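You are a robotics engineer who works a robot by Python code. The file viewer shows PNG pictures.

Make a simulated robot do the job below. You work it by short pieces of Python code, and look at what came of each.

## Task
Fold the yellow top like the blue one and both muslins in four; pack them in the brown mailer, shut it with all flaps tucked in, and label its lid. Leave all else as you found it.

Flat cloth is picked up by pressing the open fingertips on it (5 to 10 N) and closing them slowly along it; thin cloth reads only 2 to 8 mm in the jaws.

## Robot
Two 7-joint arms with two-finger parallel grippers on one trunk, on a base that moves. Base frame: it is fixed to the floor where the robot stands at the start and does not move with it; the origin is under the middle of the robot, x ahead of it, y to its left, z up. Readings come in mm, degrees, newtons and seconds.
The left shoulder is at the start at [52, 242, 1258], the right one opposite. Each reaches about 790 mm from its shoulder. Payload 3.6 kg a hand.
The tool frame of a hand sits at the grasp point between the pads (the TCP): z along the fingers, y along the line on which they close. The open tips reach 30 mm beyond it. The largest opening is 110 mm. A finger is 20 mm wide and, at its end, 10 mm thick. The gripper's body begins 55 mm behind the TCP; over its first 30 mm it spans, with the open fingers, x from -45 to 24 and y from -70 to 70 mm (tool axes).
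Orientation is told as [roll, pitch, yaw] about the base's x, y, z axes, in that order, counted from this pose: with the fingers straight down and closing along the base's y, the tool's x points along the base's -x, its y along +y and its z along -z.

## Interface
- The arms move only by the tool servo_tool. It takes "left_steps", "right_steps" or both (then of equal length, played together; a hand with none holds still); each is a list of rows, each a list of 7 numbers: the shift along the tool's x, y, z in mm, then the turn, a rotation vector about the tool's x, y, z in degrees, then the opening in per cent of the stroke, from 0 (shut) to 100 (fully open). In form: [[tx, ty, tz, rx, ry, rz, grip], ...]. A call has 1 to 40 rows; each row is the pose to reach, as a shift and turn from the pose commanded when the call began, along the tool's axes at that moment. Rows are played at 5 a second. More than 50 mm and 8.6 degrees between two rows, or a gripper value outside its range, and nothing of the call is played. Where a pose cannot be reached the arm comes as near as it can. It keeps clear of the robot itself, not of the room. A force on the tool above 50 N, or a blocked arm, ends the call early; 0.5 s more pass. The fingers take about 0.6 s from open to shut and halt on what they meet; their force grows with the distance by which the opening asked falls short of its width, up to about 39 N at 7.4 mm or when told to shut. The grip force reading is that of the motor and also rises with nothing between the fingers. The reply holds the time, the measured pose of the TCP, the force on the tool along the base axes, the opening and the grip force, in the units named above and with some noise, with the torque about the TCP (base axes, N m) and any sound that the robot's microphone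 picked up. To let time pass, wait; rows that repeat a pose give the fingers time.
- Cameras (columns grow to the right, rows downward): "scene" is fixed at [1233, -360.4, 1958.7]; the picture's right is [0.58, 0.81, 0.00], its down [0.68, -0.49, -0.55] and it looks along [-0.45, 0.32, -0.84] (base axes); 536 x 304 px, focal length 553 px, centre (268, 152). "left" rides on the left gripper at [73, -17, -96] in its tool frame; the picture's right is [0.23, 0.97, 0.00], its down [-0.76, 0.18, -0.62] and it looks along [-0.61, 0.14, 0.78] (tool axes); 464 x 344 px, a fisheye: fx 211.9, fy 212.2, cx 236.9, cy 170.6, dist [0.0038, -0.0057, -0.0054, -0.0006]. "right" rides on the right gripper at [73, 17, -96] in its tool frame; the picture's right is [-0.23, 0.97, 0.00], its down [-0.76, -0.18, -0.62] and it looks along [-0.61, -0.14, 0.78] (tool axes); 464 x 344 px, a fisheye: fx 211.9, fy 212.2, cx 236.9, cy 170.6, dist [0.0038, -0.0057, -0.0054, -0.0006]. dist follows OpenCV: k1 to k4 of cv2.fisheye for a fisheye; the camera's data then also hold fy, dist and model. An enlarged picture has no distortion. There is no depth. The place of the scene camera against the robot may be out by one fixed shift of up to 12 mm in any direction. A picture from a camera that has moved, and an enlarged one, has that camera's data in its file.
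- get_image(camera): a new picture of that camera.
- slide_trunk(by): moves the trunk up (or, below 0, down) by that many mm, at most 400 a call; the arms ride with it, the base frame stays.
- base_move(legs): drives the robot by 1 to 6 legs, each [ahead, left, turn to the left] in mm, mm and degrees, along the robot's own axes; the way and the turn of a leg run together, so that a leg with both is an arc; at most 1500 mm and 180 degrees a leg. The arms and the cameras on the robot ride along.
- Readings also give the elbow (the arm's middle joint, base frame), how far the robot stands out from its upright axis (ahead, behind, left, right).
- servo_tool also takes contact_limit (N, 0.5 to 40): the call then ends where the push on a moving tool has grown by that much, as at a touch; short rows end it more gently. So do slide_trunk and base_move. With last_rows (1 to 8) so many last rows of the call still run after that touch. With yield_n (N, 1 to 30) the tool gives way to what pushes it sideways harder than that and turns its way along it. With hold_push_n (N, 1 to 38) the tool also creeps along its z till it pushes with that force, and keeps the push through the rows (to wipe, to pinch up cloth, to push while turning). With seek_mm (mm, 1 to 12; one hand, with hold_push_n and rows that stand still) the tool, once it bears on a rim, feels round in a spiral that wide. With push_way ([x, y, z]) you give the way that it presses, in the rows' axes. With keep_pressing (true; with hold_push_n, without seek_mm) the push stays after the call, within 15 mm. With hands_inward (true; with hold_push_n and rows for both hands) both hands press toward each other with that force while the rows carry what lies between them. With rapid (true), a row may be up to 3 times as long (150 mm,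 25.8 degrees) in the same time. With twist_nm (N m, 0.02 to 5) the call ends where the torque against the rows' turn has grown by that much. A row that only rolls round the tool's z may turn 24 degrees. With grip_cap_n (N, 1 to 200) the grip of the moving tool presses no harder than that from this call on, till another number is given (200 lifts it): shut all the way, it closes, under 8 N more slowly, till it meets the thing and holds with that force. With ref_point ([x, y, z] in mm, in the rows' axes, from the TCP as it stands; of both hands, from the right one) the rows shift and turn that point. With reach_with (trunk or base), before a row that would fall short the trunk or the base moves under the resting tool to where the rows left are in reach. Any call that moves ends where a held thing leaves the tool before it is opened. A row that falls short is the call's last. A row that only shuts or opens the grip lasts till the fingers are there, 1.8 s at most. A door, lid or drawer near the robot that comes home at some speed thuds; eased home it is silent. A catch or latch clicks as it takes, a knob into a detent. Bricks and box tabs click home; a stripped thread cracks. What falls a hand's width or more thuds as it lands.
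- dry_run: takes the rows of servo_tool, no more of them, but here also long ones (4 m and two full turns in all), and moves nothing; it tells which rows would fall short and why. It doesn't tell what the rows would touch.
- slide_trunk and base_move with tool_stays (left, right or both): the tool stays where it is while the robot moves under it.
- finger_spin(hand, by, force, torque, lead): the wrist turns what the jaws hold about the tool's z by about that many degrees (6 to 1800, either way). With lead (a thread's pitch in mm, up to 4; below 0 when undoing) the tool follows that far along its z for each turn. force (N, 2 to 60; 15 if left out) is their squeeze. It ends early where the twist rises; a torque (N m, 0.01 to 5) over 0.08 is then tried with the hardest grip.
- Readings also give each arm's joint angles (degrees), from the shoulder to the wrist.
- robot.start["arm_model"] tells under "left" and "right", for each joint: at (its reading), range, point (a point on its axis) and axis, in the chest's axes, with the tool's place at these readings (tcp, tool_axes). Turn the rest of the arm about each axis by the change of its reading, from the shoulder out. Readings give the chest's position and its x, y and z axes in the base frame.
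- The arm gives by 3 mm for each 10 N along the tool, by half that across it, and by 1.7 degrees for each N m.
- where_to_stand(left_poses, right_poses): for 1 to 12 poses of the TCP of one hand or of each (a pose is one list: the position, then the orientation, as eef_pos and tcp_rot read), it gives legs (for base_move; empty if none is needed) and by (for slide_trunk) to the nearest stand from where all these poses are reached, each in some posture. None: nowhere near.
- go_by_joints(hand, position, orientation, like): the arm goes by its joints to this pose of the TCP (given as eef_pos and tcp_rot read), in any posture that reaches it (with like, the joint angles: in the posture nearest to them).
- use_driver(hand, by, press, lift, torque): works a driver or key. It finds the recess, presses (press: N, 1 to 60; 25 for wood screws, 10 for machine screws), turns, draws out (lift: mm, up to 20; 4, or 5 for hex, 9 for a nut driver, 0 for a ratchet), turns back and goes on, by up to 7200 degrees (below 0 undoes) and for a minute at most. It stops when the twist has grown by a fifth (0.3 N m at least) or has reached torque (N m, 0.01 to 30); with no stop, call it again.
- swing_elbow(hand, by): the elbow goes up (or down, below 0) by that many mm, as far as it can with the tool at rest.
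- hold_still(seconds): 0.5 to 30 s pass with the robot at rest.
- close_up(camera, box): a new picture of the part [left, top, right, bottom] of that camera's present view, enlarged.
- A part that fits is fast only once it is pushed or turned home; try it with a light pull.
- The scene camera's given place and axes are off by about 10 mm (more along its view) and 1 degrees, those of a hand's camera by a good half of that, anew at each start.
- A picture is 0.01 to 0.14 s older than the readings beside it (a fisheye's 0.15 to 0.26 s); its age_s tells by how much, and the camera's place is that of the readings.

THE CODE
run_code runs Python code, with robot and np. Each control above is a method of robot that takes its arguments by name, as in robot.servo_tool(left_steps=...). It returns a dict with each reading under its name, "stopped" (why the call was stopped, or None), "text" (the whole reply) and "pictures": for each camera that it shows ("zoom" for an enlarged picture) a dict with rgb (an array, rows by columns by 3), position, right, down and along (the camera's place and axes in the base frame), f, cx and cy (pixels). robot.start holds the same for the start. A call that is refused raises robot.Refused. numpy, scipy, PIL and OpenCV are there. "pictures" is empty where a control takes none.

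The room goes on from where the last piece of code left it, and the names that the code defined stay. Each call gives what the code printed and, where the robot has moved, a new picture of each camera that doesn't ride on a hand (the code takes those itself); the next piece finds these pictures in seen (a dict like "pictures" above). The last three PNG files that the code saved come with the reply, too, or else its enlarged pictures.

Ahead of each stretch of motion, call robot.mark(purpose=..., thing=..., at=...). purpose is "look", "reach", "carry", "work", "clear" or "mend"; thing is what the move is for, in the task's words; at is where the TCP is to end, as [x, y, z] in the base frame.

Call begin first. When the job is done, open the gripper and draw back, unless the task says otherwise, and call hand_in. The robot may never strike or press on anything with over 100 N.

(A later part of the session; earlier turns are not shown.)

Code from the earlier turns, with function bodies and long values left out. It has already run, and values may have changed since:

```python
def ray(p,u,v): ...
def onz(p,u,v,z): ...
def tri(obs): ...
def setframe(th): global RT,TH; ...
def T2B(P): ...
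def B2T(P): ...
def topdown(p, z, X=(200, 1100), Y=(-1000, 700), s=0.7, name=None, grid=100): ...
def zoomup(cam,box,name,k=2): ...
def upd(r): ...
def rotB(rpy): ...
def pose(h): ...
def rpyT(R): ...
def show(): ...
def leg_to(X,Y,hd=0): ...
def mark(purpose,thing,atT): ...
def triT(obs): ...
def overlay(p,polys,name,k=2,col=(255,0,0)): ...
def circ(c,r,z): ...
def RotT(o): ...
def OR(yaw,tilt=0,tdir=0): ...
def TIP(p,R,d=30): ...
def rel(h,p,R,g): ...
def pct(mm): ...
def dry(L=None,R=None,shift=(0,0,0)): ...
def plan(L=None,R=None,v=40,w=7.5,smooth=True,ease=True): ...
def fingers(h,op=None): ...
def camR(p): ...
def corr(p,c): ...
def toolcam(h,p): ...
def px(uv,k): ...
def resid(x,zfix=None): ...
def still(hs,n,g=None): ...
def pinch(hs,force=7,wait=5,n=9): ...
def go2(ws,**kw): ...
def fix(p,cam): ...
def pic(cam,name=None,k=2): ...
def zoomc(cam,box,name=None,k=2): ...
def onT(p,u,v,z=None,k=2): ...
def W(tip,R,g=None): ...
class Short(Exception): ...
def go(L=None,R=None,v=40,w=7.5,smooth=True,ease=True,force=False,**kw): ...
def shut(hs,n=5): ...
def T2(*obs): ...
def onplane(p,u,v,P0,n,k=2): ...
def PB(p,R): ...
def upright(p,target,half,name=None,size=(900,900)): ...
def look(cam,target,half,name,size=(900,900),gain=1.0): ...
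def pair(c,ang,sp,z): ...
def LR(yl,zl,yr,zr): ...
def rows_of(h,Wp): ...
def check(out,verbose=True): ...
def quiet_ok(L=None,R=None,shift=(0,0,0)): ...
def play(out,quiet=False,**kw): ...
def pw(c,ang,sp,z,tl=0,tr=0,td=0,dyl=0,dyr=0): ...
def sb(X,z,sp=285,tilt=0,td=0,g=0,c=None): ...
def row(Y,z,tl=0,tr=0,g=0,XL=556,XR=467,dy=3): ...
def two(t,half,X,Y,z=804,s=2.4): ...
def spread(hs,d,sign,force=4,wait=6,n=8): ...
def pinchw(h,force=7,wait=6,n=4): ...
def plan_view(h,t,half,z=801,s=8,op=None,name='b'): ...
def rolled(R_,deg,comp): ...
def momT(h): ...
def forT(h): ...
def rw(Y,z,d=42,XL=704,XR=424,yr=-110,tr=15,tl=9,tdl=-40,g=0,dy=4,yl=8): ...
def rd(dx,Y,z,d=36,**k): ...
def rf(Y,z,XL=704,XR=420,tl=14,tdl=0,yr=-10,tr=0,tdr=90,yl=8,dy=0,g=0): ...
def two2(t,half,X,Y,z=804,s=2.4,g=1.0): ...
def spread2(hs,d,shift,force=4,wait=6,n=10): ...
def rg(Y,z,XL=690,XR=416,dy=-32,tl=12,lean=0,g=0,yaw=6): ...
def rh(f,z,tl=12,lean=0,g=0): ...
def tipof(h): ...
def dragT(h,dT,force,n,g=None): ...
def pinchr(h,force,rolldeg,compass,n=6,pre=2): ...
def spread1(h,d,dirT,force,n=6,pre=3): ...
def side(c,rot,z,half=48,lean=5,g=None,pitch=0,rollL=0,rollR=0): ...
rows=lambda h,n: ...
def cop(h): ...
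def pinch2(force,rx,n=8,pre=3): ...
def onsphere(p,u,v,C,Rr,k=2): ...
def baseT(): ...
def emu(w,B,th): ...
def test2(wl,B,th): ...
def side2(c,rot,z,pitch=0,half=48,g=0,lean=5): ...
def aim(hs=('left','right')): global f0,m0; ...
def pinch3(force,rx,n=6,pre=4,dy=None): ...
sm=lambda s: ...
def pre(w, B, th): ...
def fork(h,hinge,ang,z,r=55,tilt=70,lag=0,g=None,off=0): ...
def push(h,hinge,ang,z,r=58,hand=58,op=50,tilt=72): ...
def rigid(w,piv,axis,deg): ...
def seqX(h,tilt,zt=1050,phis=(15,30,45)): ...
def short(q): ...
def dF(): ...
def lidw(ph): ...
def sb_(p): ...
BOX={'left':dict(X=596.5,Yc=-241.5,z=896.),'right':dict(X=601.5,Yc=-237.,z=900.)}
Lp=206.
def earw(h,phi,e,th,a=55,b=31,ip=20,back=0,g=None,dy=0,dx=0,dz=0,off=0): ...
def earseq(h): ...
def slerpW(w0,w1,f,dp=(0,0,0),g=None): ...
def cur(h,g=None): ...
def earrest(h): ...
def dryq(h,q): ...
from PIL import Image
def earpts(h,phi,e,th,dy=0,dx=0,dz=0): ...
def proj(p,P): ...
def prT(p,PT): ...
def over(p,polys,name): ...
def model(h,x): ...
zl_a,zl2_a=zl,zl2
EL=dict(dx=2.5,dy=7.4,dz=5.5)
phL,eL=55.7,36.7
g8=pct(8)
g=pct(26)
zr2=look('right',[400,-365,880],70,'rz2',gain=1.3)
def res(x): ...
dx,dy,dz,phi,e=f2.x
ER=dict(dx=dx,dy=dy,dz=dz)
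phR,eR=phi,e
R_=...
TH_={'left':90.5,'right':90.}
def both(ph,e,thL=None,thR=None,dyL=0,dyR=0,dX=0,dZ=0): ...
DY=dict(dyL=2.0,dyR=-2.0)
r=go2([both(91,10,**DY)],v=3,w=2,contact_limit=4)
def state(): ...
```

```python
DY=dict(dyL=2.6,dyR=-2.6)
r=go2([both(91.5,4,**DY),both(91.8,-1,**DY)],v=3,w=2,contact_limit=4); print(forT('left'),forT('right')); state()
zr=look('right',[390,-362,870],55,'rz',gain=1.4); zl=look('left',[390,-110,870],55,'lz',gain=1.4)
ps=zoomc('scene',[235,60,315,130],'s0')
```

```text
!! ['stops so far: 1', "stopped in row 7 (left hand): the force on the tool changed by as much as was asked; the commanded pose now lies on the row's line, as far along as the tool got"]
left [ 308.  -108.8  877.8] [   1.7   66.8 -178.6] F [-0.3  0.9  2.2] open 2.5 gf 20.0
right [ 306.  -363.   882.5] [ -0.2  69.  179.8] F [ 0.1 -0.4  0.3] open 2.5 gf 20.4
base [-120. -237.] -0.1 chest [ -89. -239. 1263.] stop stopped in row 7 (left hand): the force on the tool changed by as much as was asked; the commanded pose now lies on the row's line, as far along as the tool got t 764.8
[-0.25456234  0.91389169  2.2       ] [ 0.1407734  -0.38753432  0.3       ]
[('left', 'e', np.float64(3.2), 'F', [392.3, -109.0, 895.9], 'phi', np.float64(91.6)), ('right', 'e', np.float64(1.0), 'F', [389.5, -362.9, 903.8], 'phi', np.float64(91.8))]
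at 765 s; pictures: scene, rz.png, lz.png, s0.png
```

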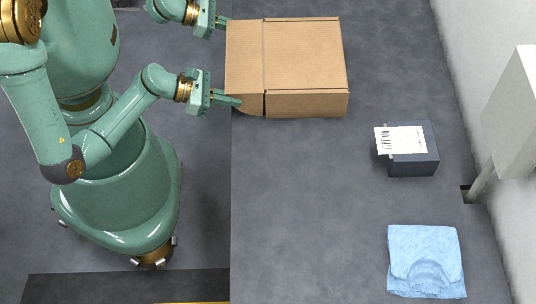

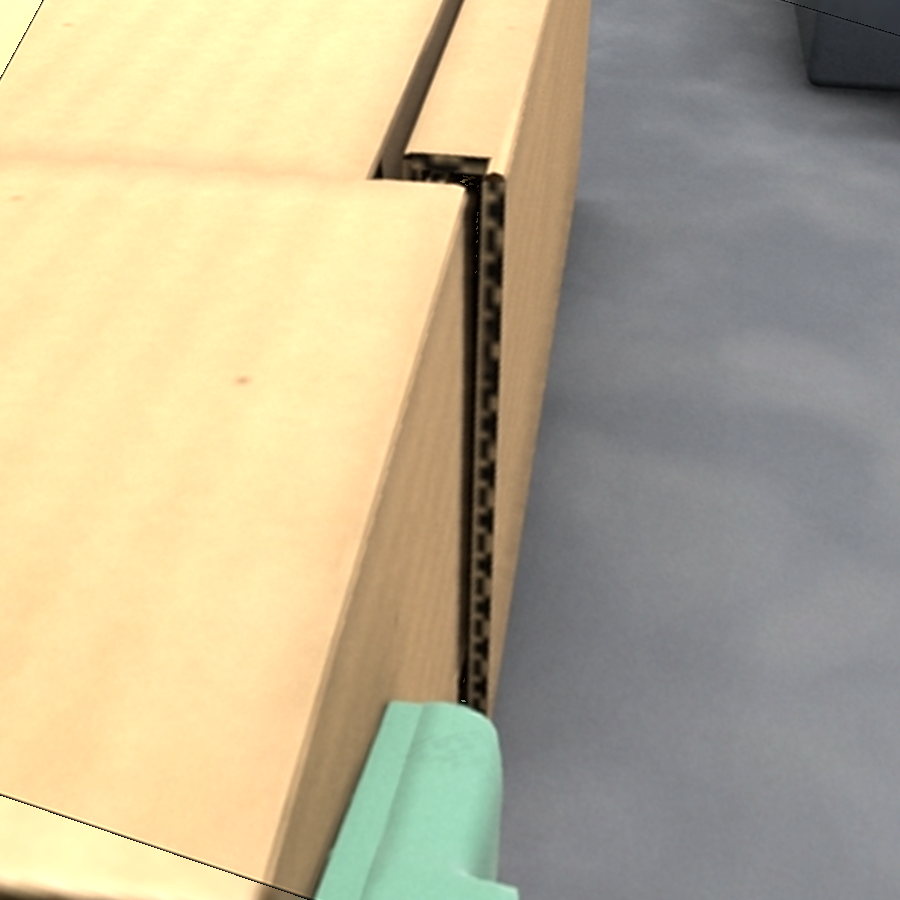

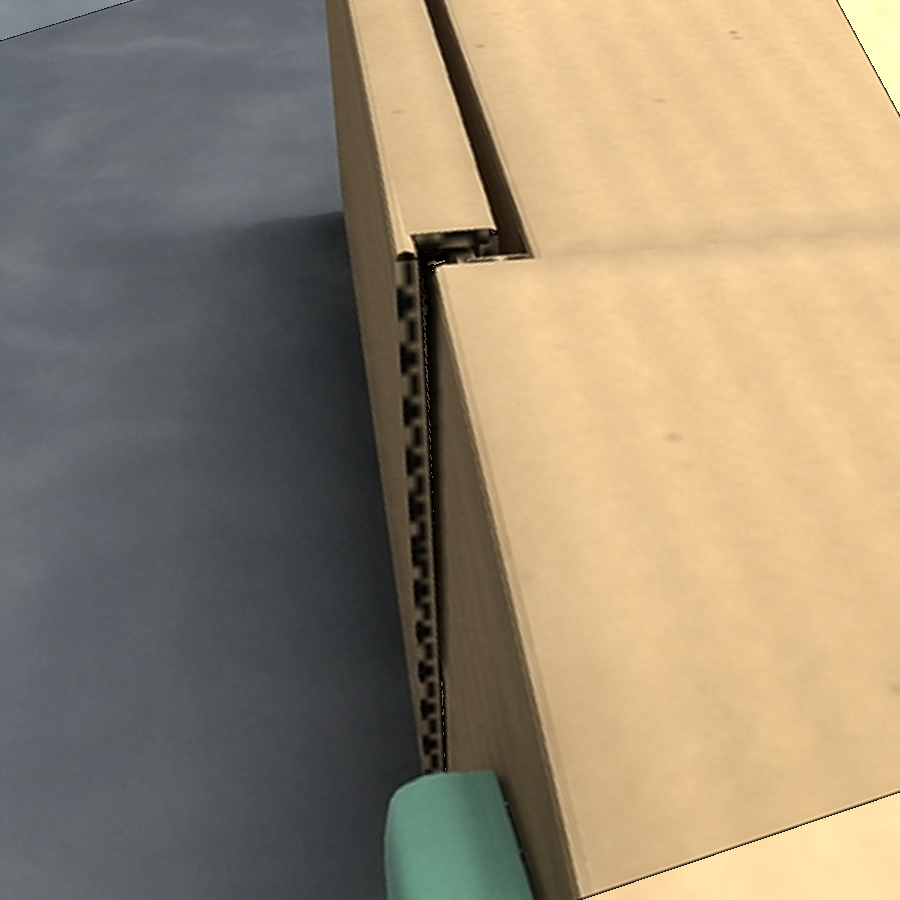

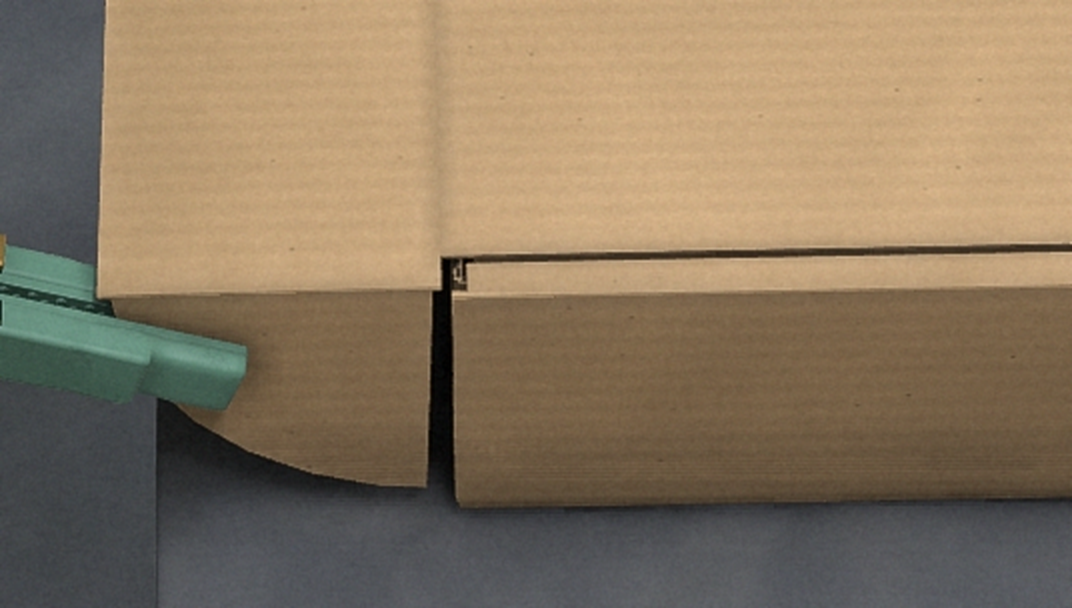

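```python
TH_={'left':91.9,'right':90.7}
r=go2([both(91.9,0,**DY),both(92,-5,**DY),both(92,-10,**DY)],v=3,w=2,contact_limit=5); print(forT('left'),forT('right')); state()
zr=look('right',[392,-362,865],55,'rz',gain=1.4); zl=look('left',[392,-110,865],55,'lz',gain=1.4)
ps=zoomc('scene',[235,60,315,130],'s0')
```

```text
!! ['stops so far: 1']
left [ 313.8 -108.7  859.6] [   8.3   78.7 -172.1] F [-1.4 -1.5  2. ] open 2.5 gf 20.3
right [ 312.9 -362.5  864.6] [ -4.5  81.5 175.9] F [0.  2.3 0.3] open 2.5 gf 21.0
base [-120. -237.] -0.1 chest [ -89. -239. 1263.] stop None t 766.8
[-1.37847869 -1.53290459  2.        ] [0.01528233 2.30212216 0.3       ]
[('left', 'e', np.float64(-8.8), 'F', [392.6, -109.0, 894.8], 'phi', np.float64(91.9)), ('right', 'e', np.float64(-11.5), 'F', [389.9, -362.3, 903.5], 'phi', np.float64(91.9))]
at 767 s; pictures: scene, rz.png, lz.png, s0.png
```

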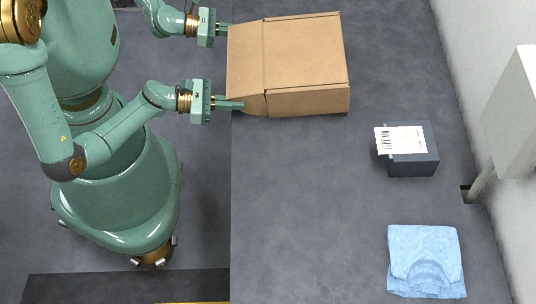

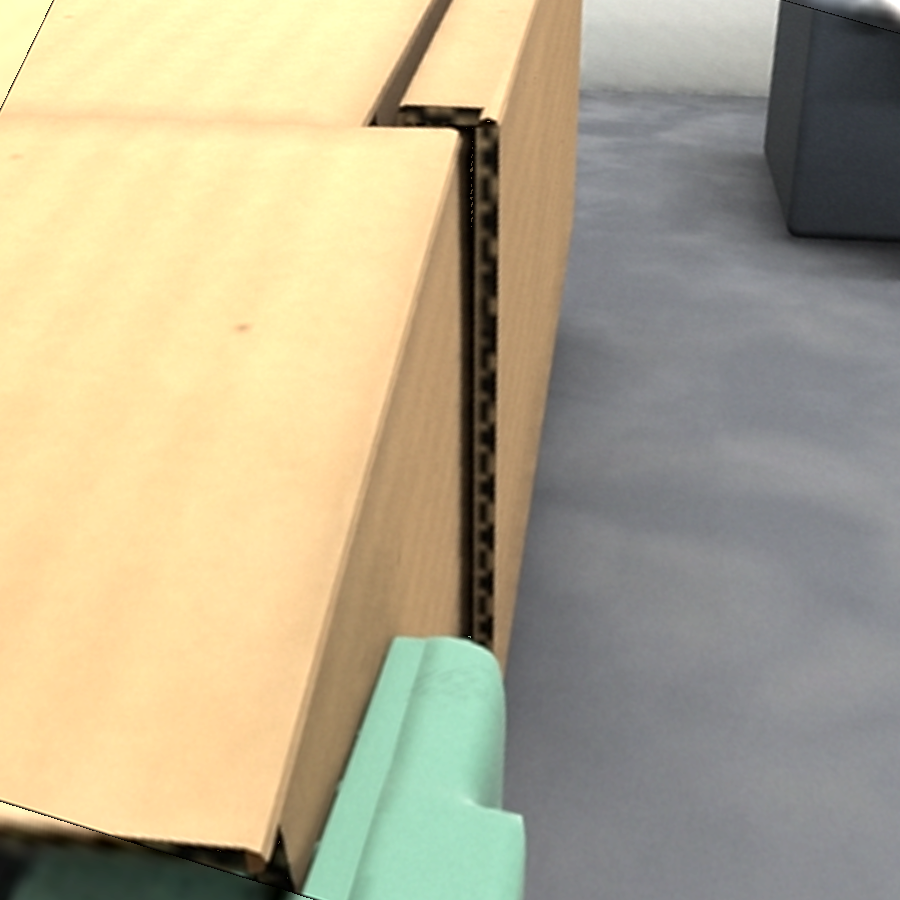

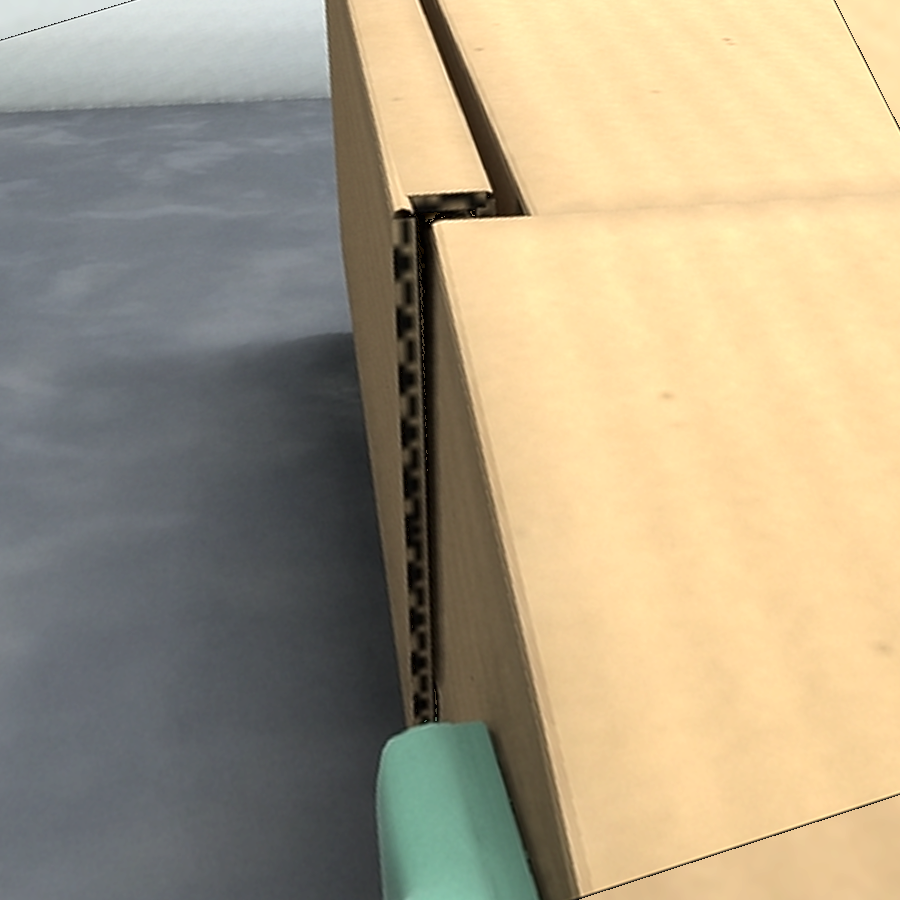

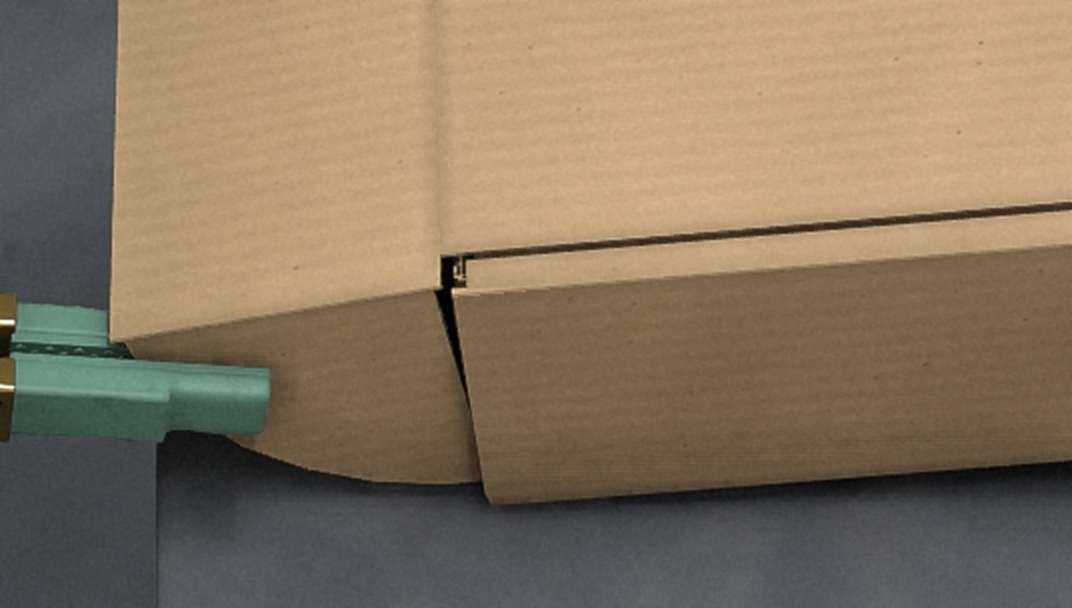

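```python
aim()
st=[[0,0,0,0,0,0,0]]*2
r=robot.servo_tool(left_steps=st,right_steps=st,grip_cap_n=200); upd(r)
r=go2([both(92.7,-10,**DY),both(92.8,-10,dX=4,**DY),both(92.8,-10,dX=8,**DY)],v=2,w=2,contact_limit=9); print(forT('left'),forT('right')); dF(); state()
zr=look('right',[398,-362,865],55,'rz',gain=1.4); zl=look('left',[398,-110,865],55,'lz',gain=1.4)
ps=zoomc('scene',[235,60,355,130],'s0')
```

```text
!! ['stops so far: 1']
left [ 320.2 -109.7  858.8] [   9.9   79.  -170.4] F [-5.2 -4.   7.9] open 2.2 gf 38.4
right [ 320.5 -363.3  863.2] [ -5.2  81.8 175.1] F [ 1.1  5.9 -0.6] open 2.2 gf 39.2
base [-120. -237.] -0.1 chest [ -90. -239. 1263.] stop None t 769.2
[-5.24797082 -4.02228819  7.9       ] [ 1.07742832  5.91347176 -0.6       ]
left dF [-3.9 -2.5  5.9] dM [ 0.12  0.03 -0.03]
right dF [ 1.1  3.6 -0.9] dM [-0.04 -0.53 -0.11]
[('left', 'e', np.float64(-9.2), 'F', [398.7, -110.0, 894.5], 'phi', np.float64(91.9)), ('right', 'e', np.float64(-11.8), 'F', [397.3, -363.1, 902.5], 'phi', np.float64(92.1))]
at 769 s; pictures: scene, rz.png, lz.png, s0.png
```

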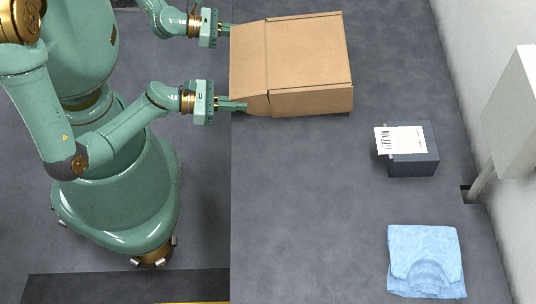

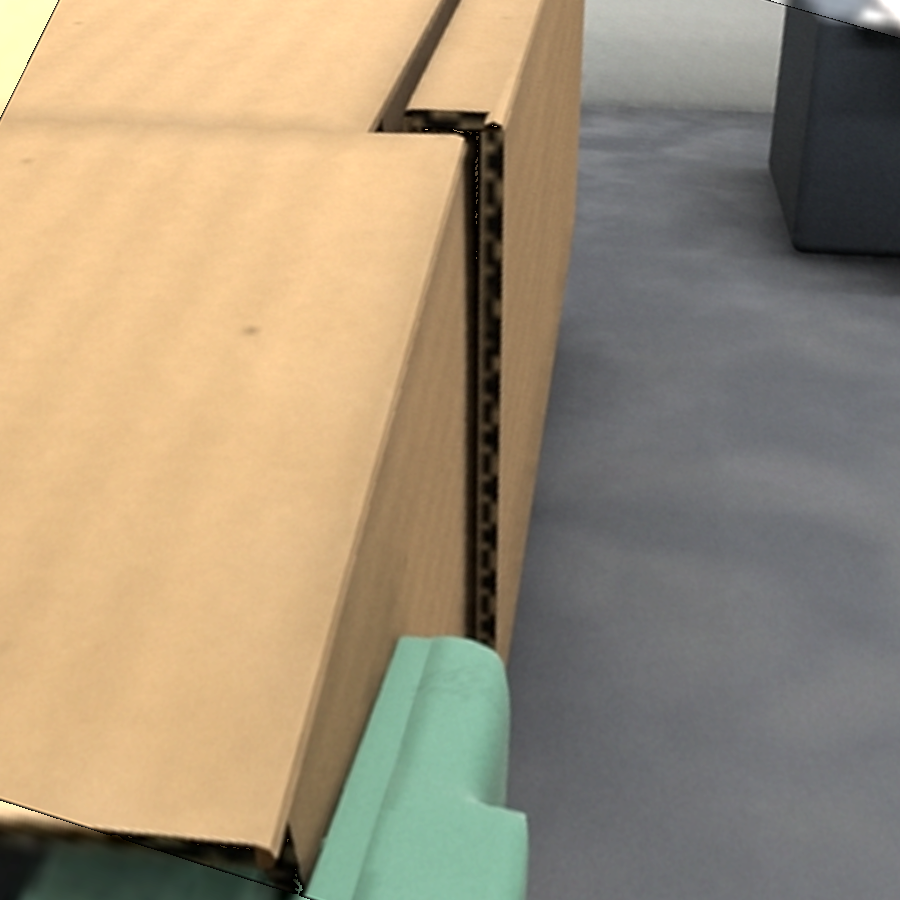

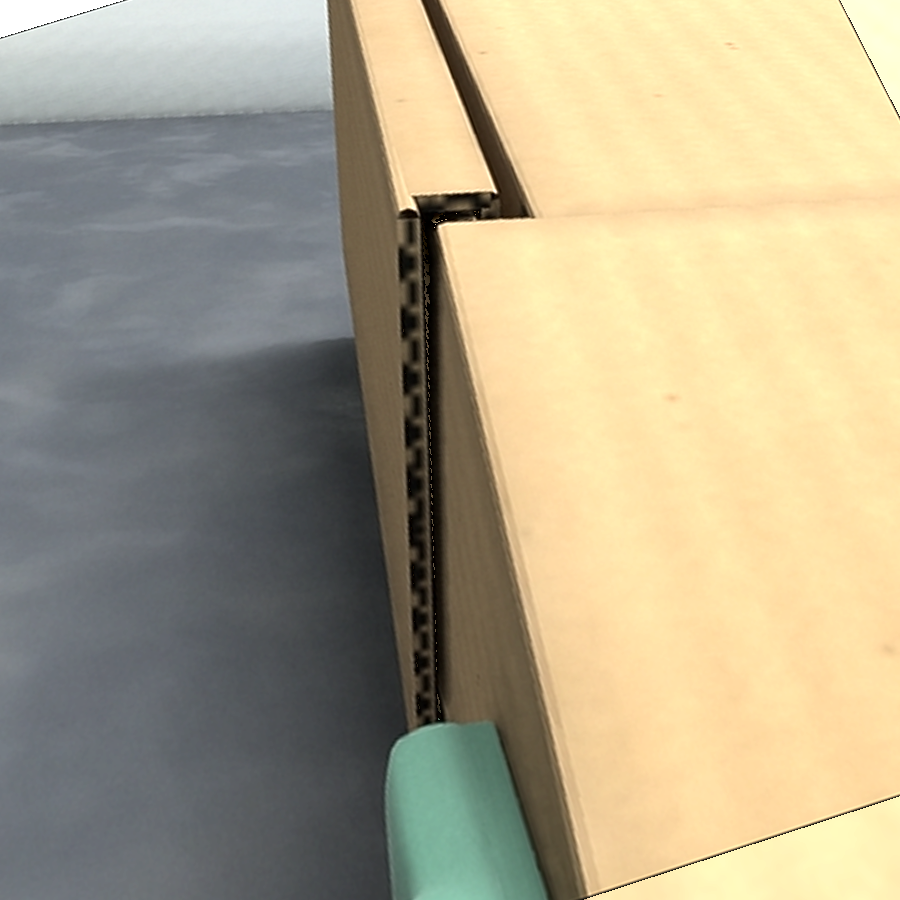

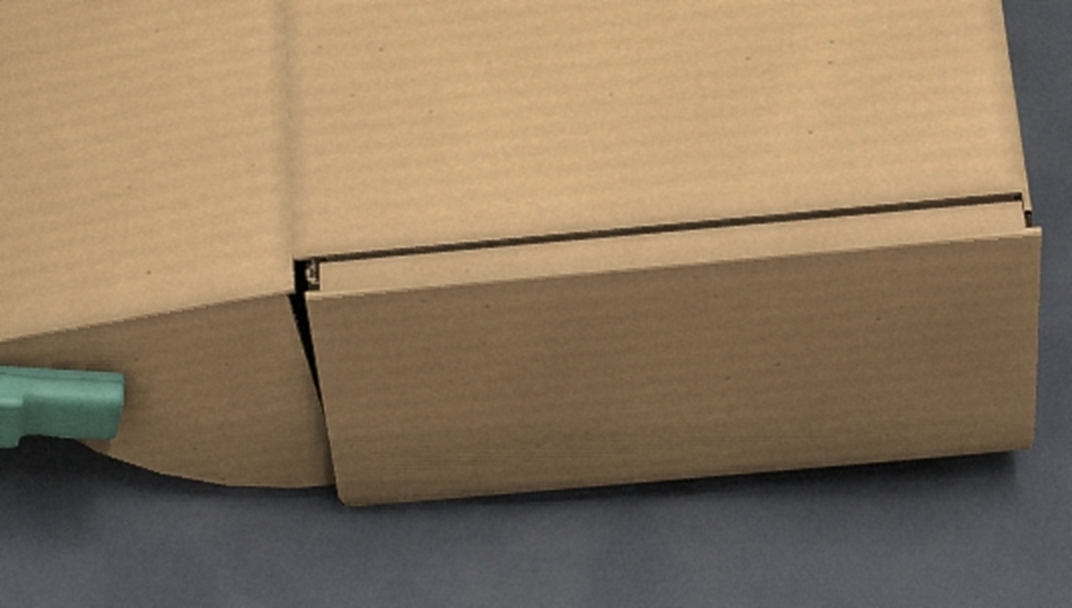

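```python
for nm,p_,z_,pts in (('L',zl2_a,896,[(290,343),(303,348),(336,374),(374,362),(322,331)]),('R',zr2,900,[(500,383),(487,390),(455,412),(420,405),(470,372)])):
    print(nm,[onT(p_,u,v,z_ if i!=2 else z_-2.5,1).round(1).tolist() for i,(u,v) in enumerate(pts)])
Image.fromarray(zl2_a['rgb'][290:430,260:420]).resize((960,840),Image.BICUBIC).save('c1.png')
a=look('left',[402,-108,825],22,'lz3',gain=2.2); b=look('right',[402,-364,830],22,'rz3',gain=1.6)
```

```text
L [[392.9, -95.1, 896.0], [393.4, -97.3, 896.0], [393.9, -103.1, 893.5], [397.8, -107.4, 896.0], [397.5, -97.6, 896.0]]
R [[395.4, -370.7, 900.0], [395.7, -368.5, 900.0], [397.0, -363.4, 897.5], [400.0, -359.4, 900.0], [399.7, -368.6, 900.0]]
at 769 s; pictures: c1.png, lz3.png, rz3.png
```

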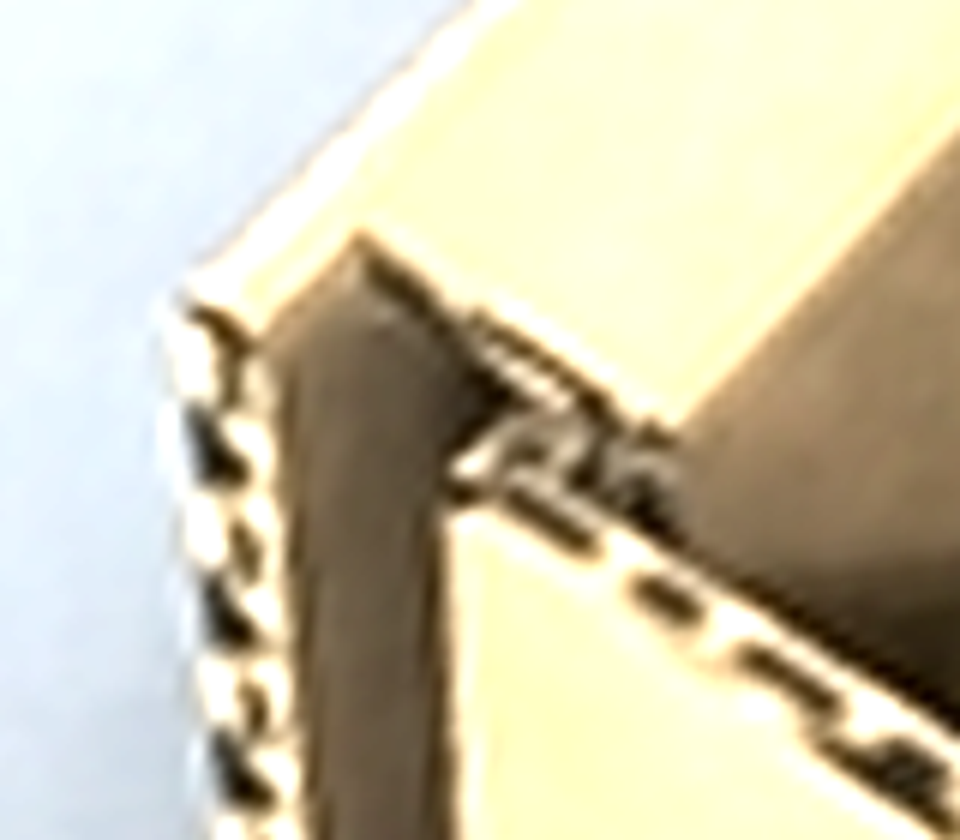

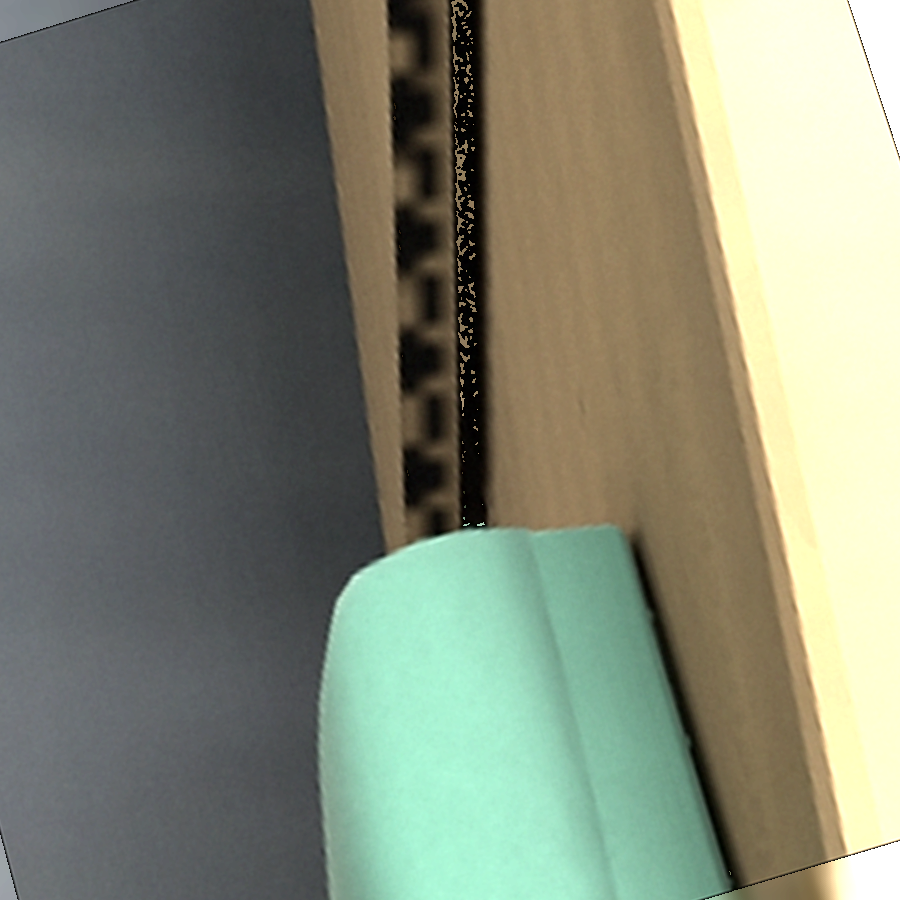

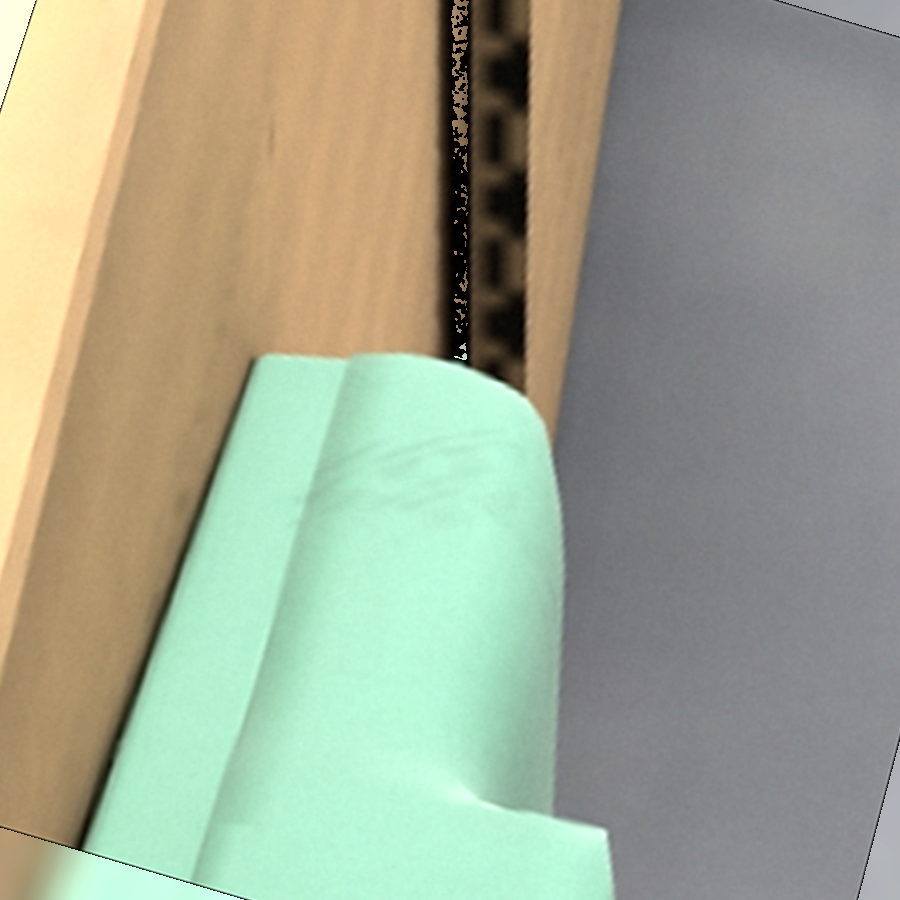

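```python
def torqueF():
    tot=0; Fs=0
    for h,E in (('left',EL),('right',ER)):
        c=cur(h); zt=c[1][:,2]; er=np.arctan2(-zt[2],zt[0])-np.radians(20); tip=c[0]+30*zt
        F=tip-55*np.array([-np.cos(er),0,np.sin(er)])-33*np.array([-np.sin(er),0,-np.cos(er)])
        M=momT(h)+np.cross((c[0]-F)/1000,forT(h)); print(h,'F',forT(h).round(1),'M about F',M.round(2)); tot=tot+M; Fs=Fs+forT(h)
    print('total',Fs.round(1),tot.round(2))
torqueF()
```

```text
left F [-5.2 -4.   7.9] M about F [0.02 1.04 0.25]
right F [ 1.1  5.9 -0.6] M about F [ 0.18 -0.39 -1.08]
total [-4.2  1.9  7.3] [ 0.2   0.65 -0.84]
at 769 s; pictures: none, as the robot has not moved
```

```python
mark('mend','brown mailer ears',[318,-109,863])
DY=dict(dyL=1.6,dyR=-1.8)
r=go2([both(92,-10,dX=6,**DY),both(91.0,-10,dX=6,**DY)],v=2,w=2); torqueF(); state()
zr=look('right',[398,-362,865],55,'rz',gain=1.4); zl=look('left',[398,-110,865],55,'lz',gain=1.4)
ps=zoomc('scene',[235,60,355,130],'s0')
```

```text
!! ['stops so far: 1']
left [ 321.2 -109.1  859.9] [   9.2   78.4 -171.3] F [-3.2 -3.   3.4] open 2.2 gf 39.4
right [ 320.  -363.2  867.3] [ -3.1  81.1 176.9] F [ 1.9  5.5 -0.1] open 2.2 gf 39.2
base [-120. -237.] -0.1 chest [ -89. -238. 1263.] stop None t 770.3
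left F [-3.2 -3.   3.4] M about F [0.01 0.87 0.05]
right F [ 1.9  5.5 -0.1] M about F [ 0.07 -0.28 -1.08]
total [-1.2  2.5  3.3] [ 0.08  0.59 -1.03]
[('left', 'e', np.float64(-8.6), 'F', [400.1, -109.5, 894.8], 'phi', np.float64(91.9)), ('right', 'e', np.float64(-11.1), 'F', [397.2, -363.1, 905.6], 'phi', np.float64(91.3))]
at 770 s; pictures: scene, rz.png, lz.png, s0.png
```

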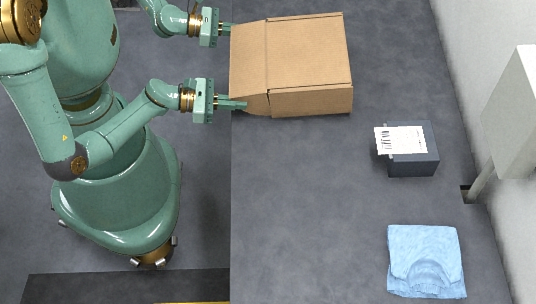

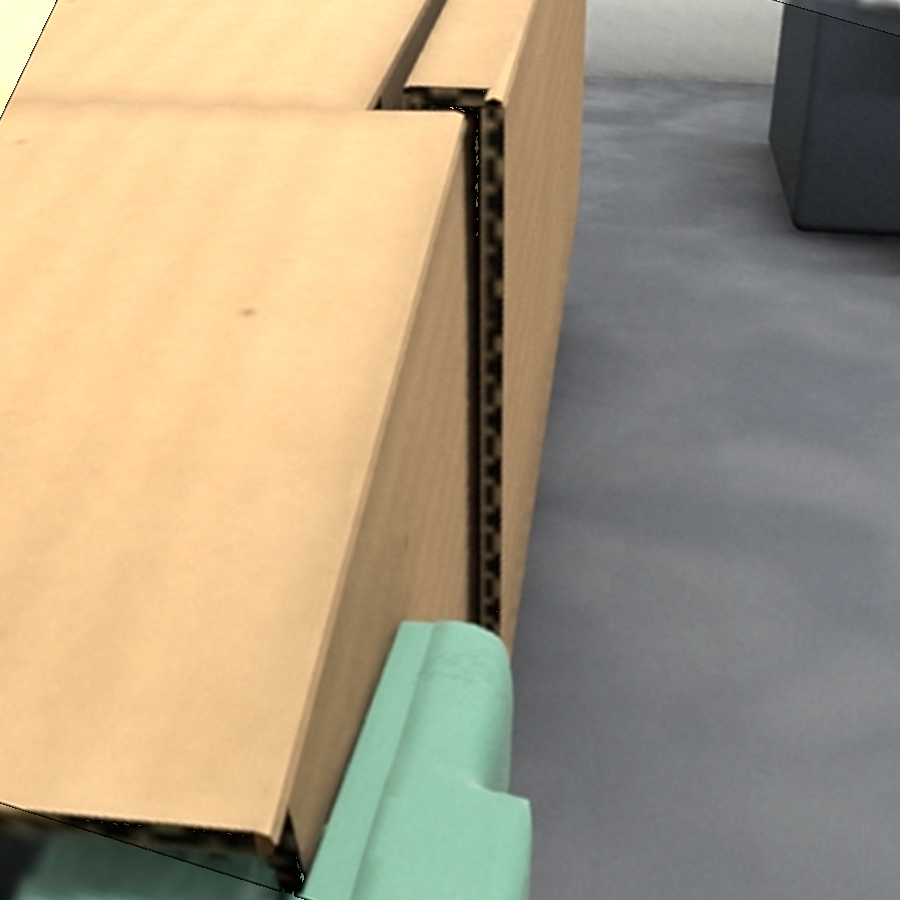

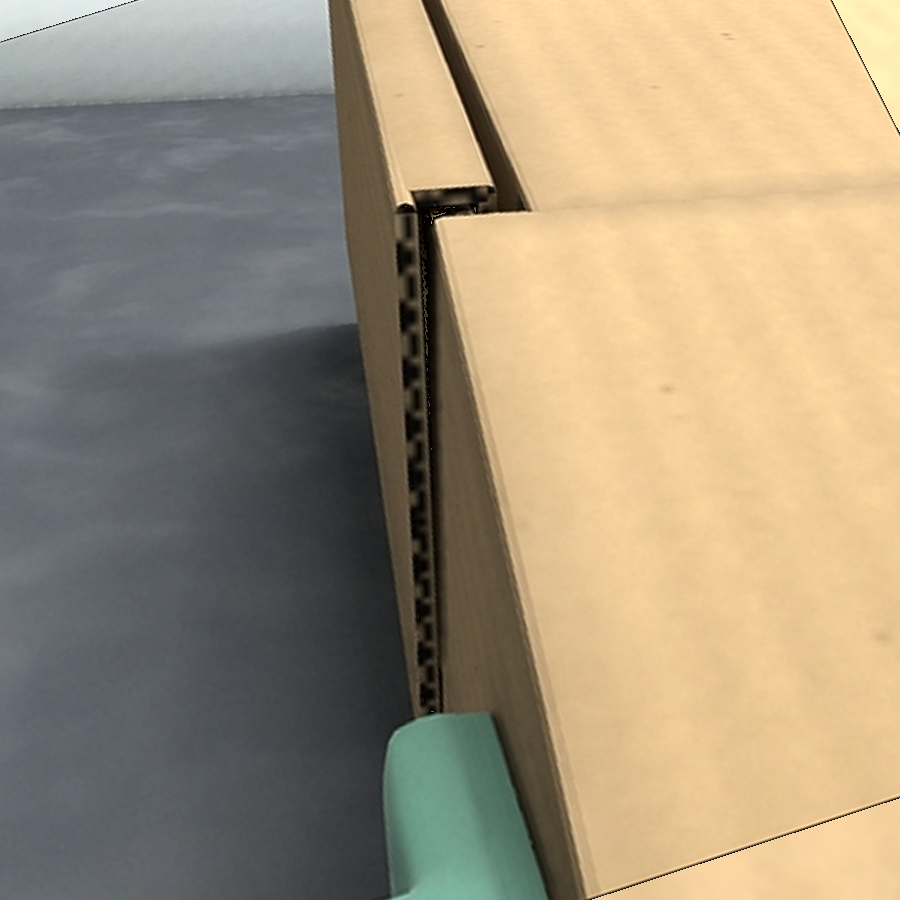

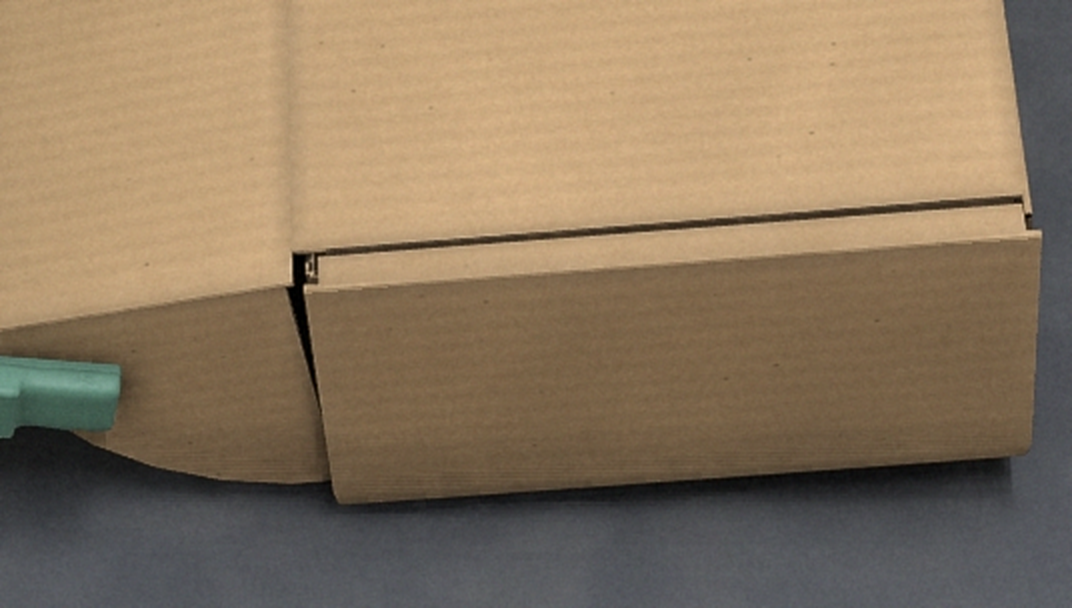

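```python
show()
state()
pic('scene','s.png'); pic('left','l.png'); pic('right','r.png')
```

```text
left [ 321.2 -109.1  859.9] [   9.2   78.4 -171.3] F [-3.2 -3.   3.4] open 2.2 gf 39.4
right [ 320.  -363.2  867.3] [ -3.1  81.1 176.9] F [ 1.9  5.5 -0.1] open 2.2 gf 39.2
base [-120. -237.] -0.1 chest [ -89. -238. 1263.] stop None t 770.3
[('left', 'e', np.float64(-8.6), 'F', [400.1, -109.5, 894.8], 'phi', np.float64(91.9)), ('right', 'e', np.float64(-11.1), 'F', [397.2, -363.1, 905.6], 'phi', np.float64(91.3))]
at 770 s; pictures: s.png.png, l.png.png, r.png.png
```

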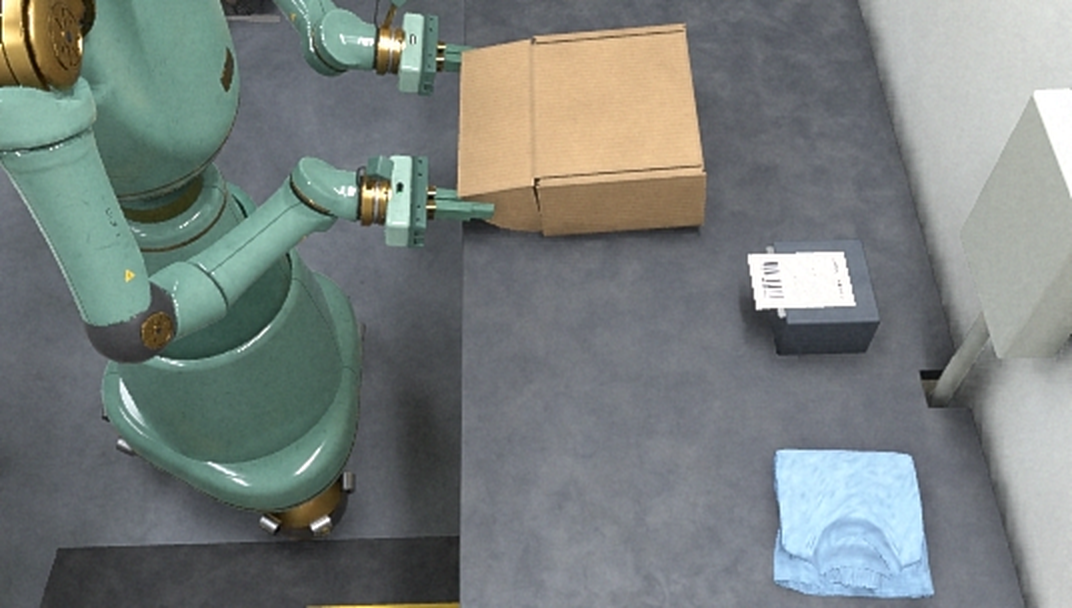

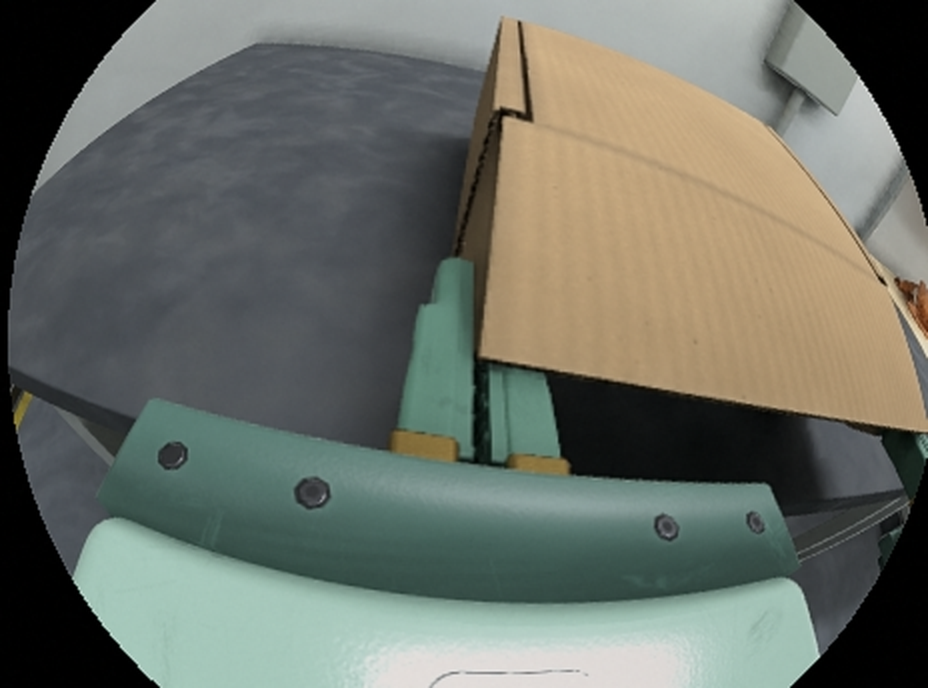

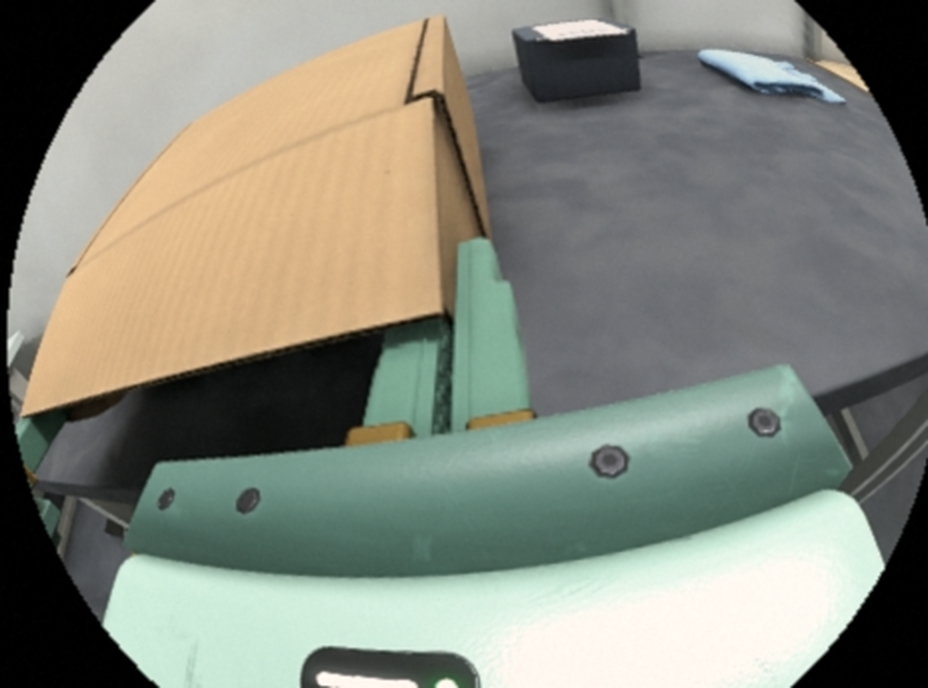

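```python
zoomc('scene',[235,60,355,130],'z1',k=2)
look('left',[402,-108,860],45,'z2',gain=1.3)
look('right',[400,-364,862],45,'z3',gain=1.3)
torqueF()
print(EL,ER,BOX,Lp,phL,phR,eL,eR)
```

```text
left F [-3.2 -3.   3.4] M about F [0.01 0.87 0.05]
right F [ 1.9  5.5 -0.1] M about F [ 0.07 -0.28 -1.08]
total [-1.2  2.5  3.3] [ 0.08  0.59 -1.03]
{'dx': 2.5, 'dy': 7.4, 'dz': 5.5} {'dx': np.float64(-5.53904765506598), 'dy': np.float64(-0.49386480411151046), 'dz': np.float64(10.240479062059967)} {'left': {'X': 596.5, 'Yc': -241.5, 'z': 896.0}, 'right': {'X': 601.5, 'Yc': -237.0, 'z': 900.0}} 206.0 55.7 55.78511533573547 36.7 34.479934169038444
at 770 s; pictures: z1.png, z2.png, z3.png
```

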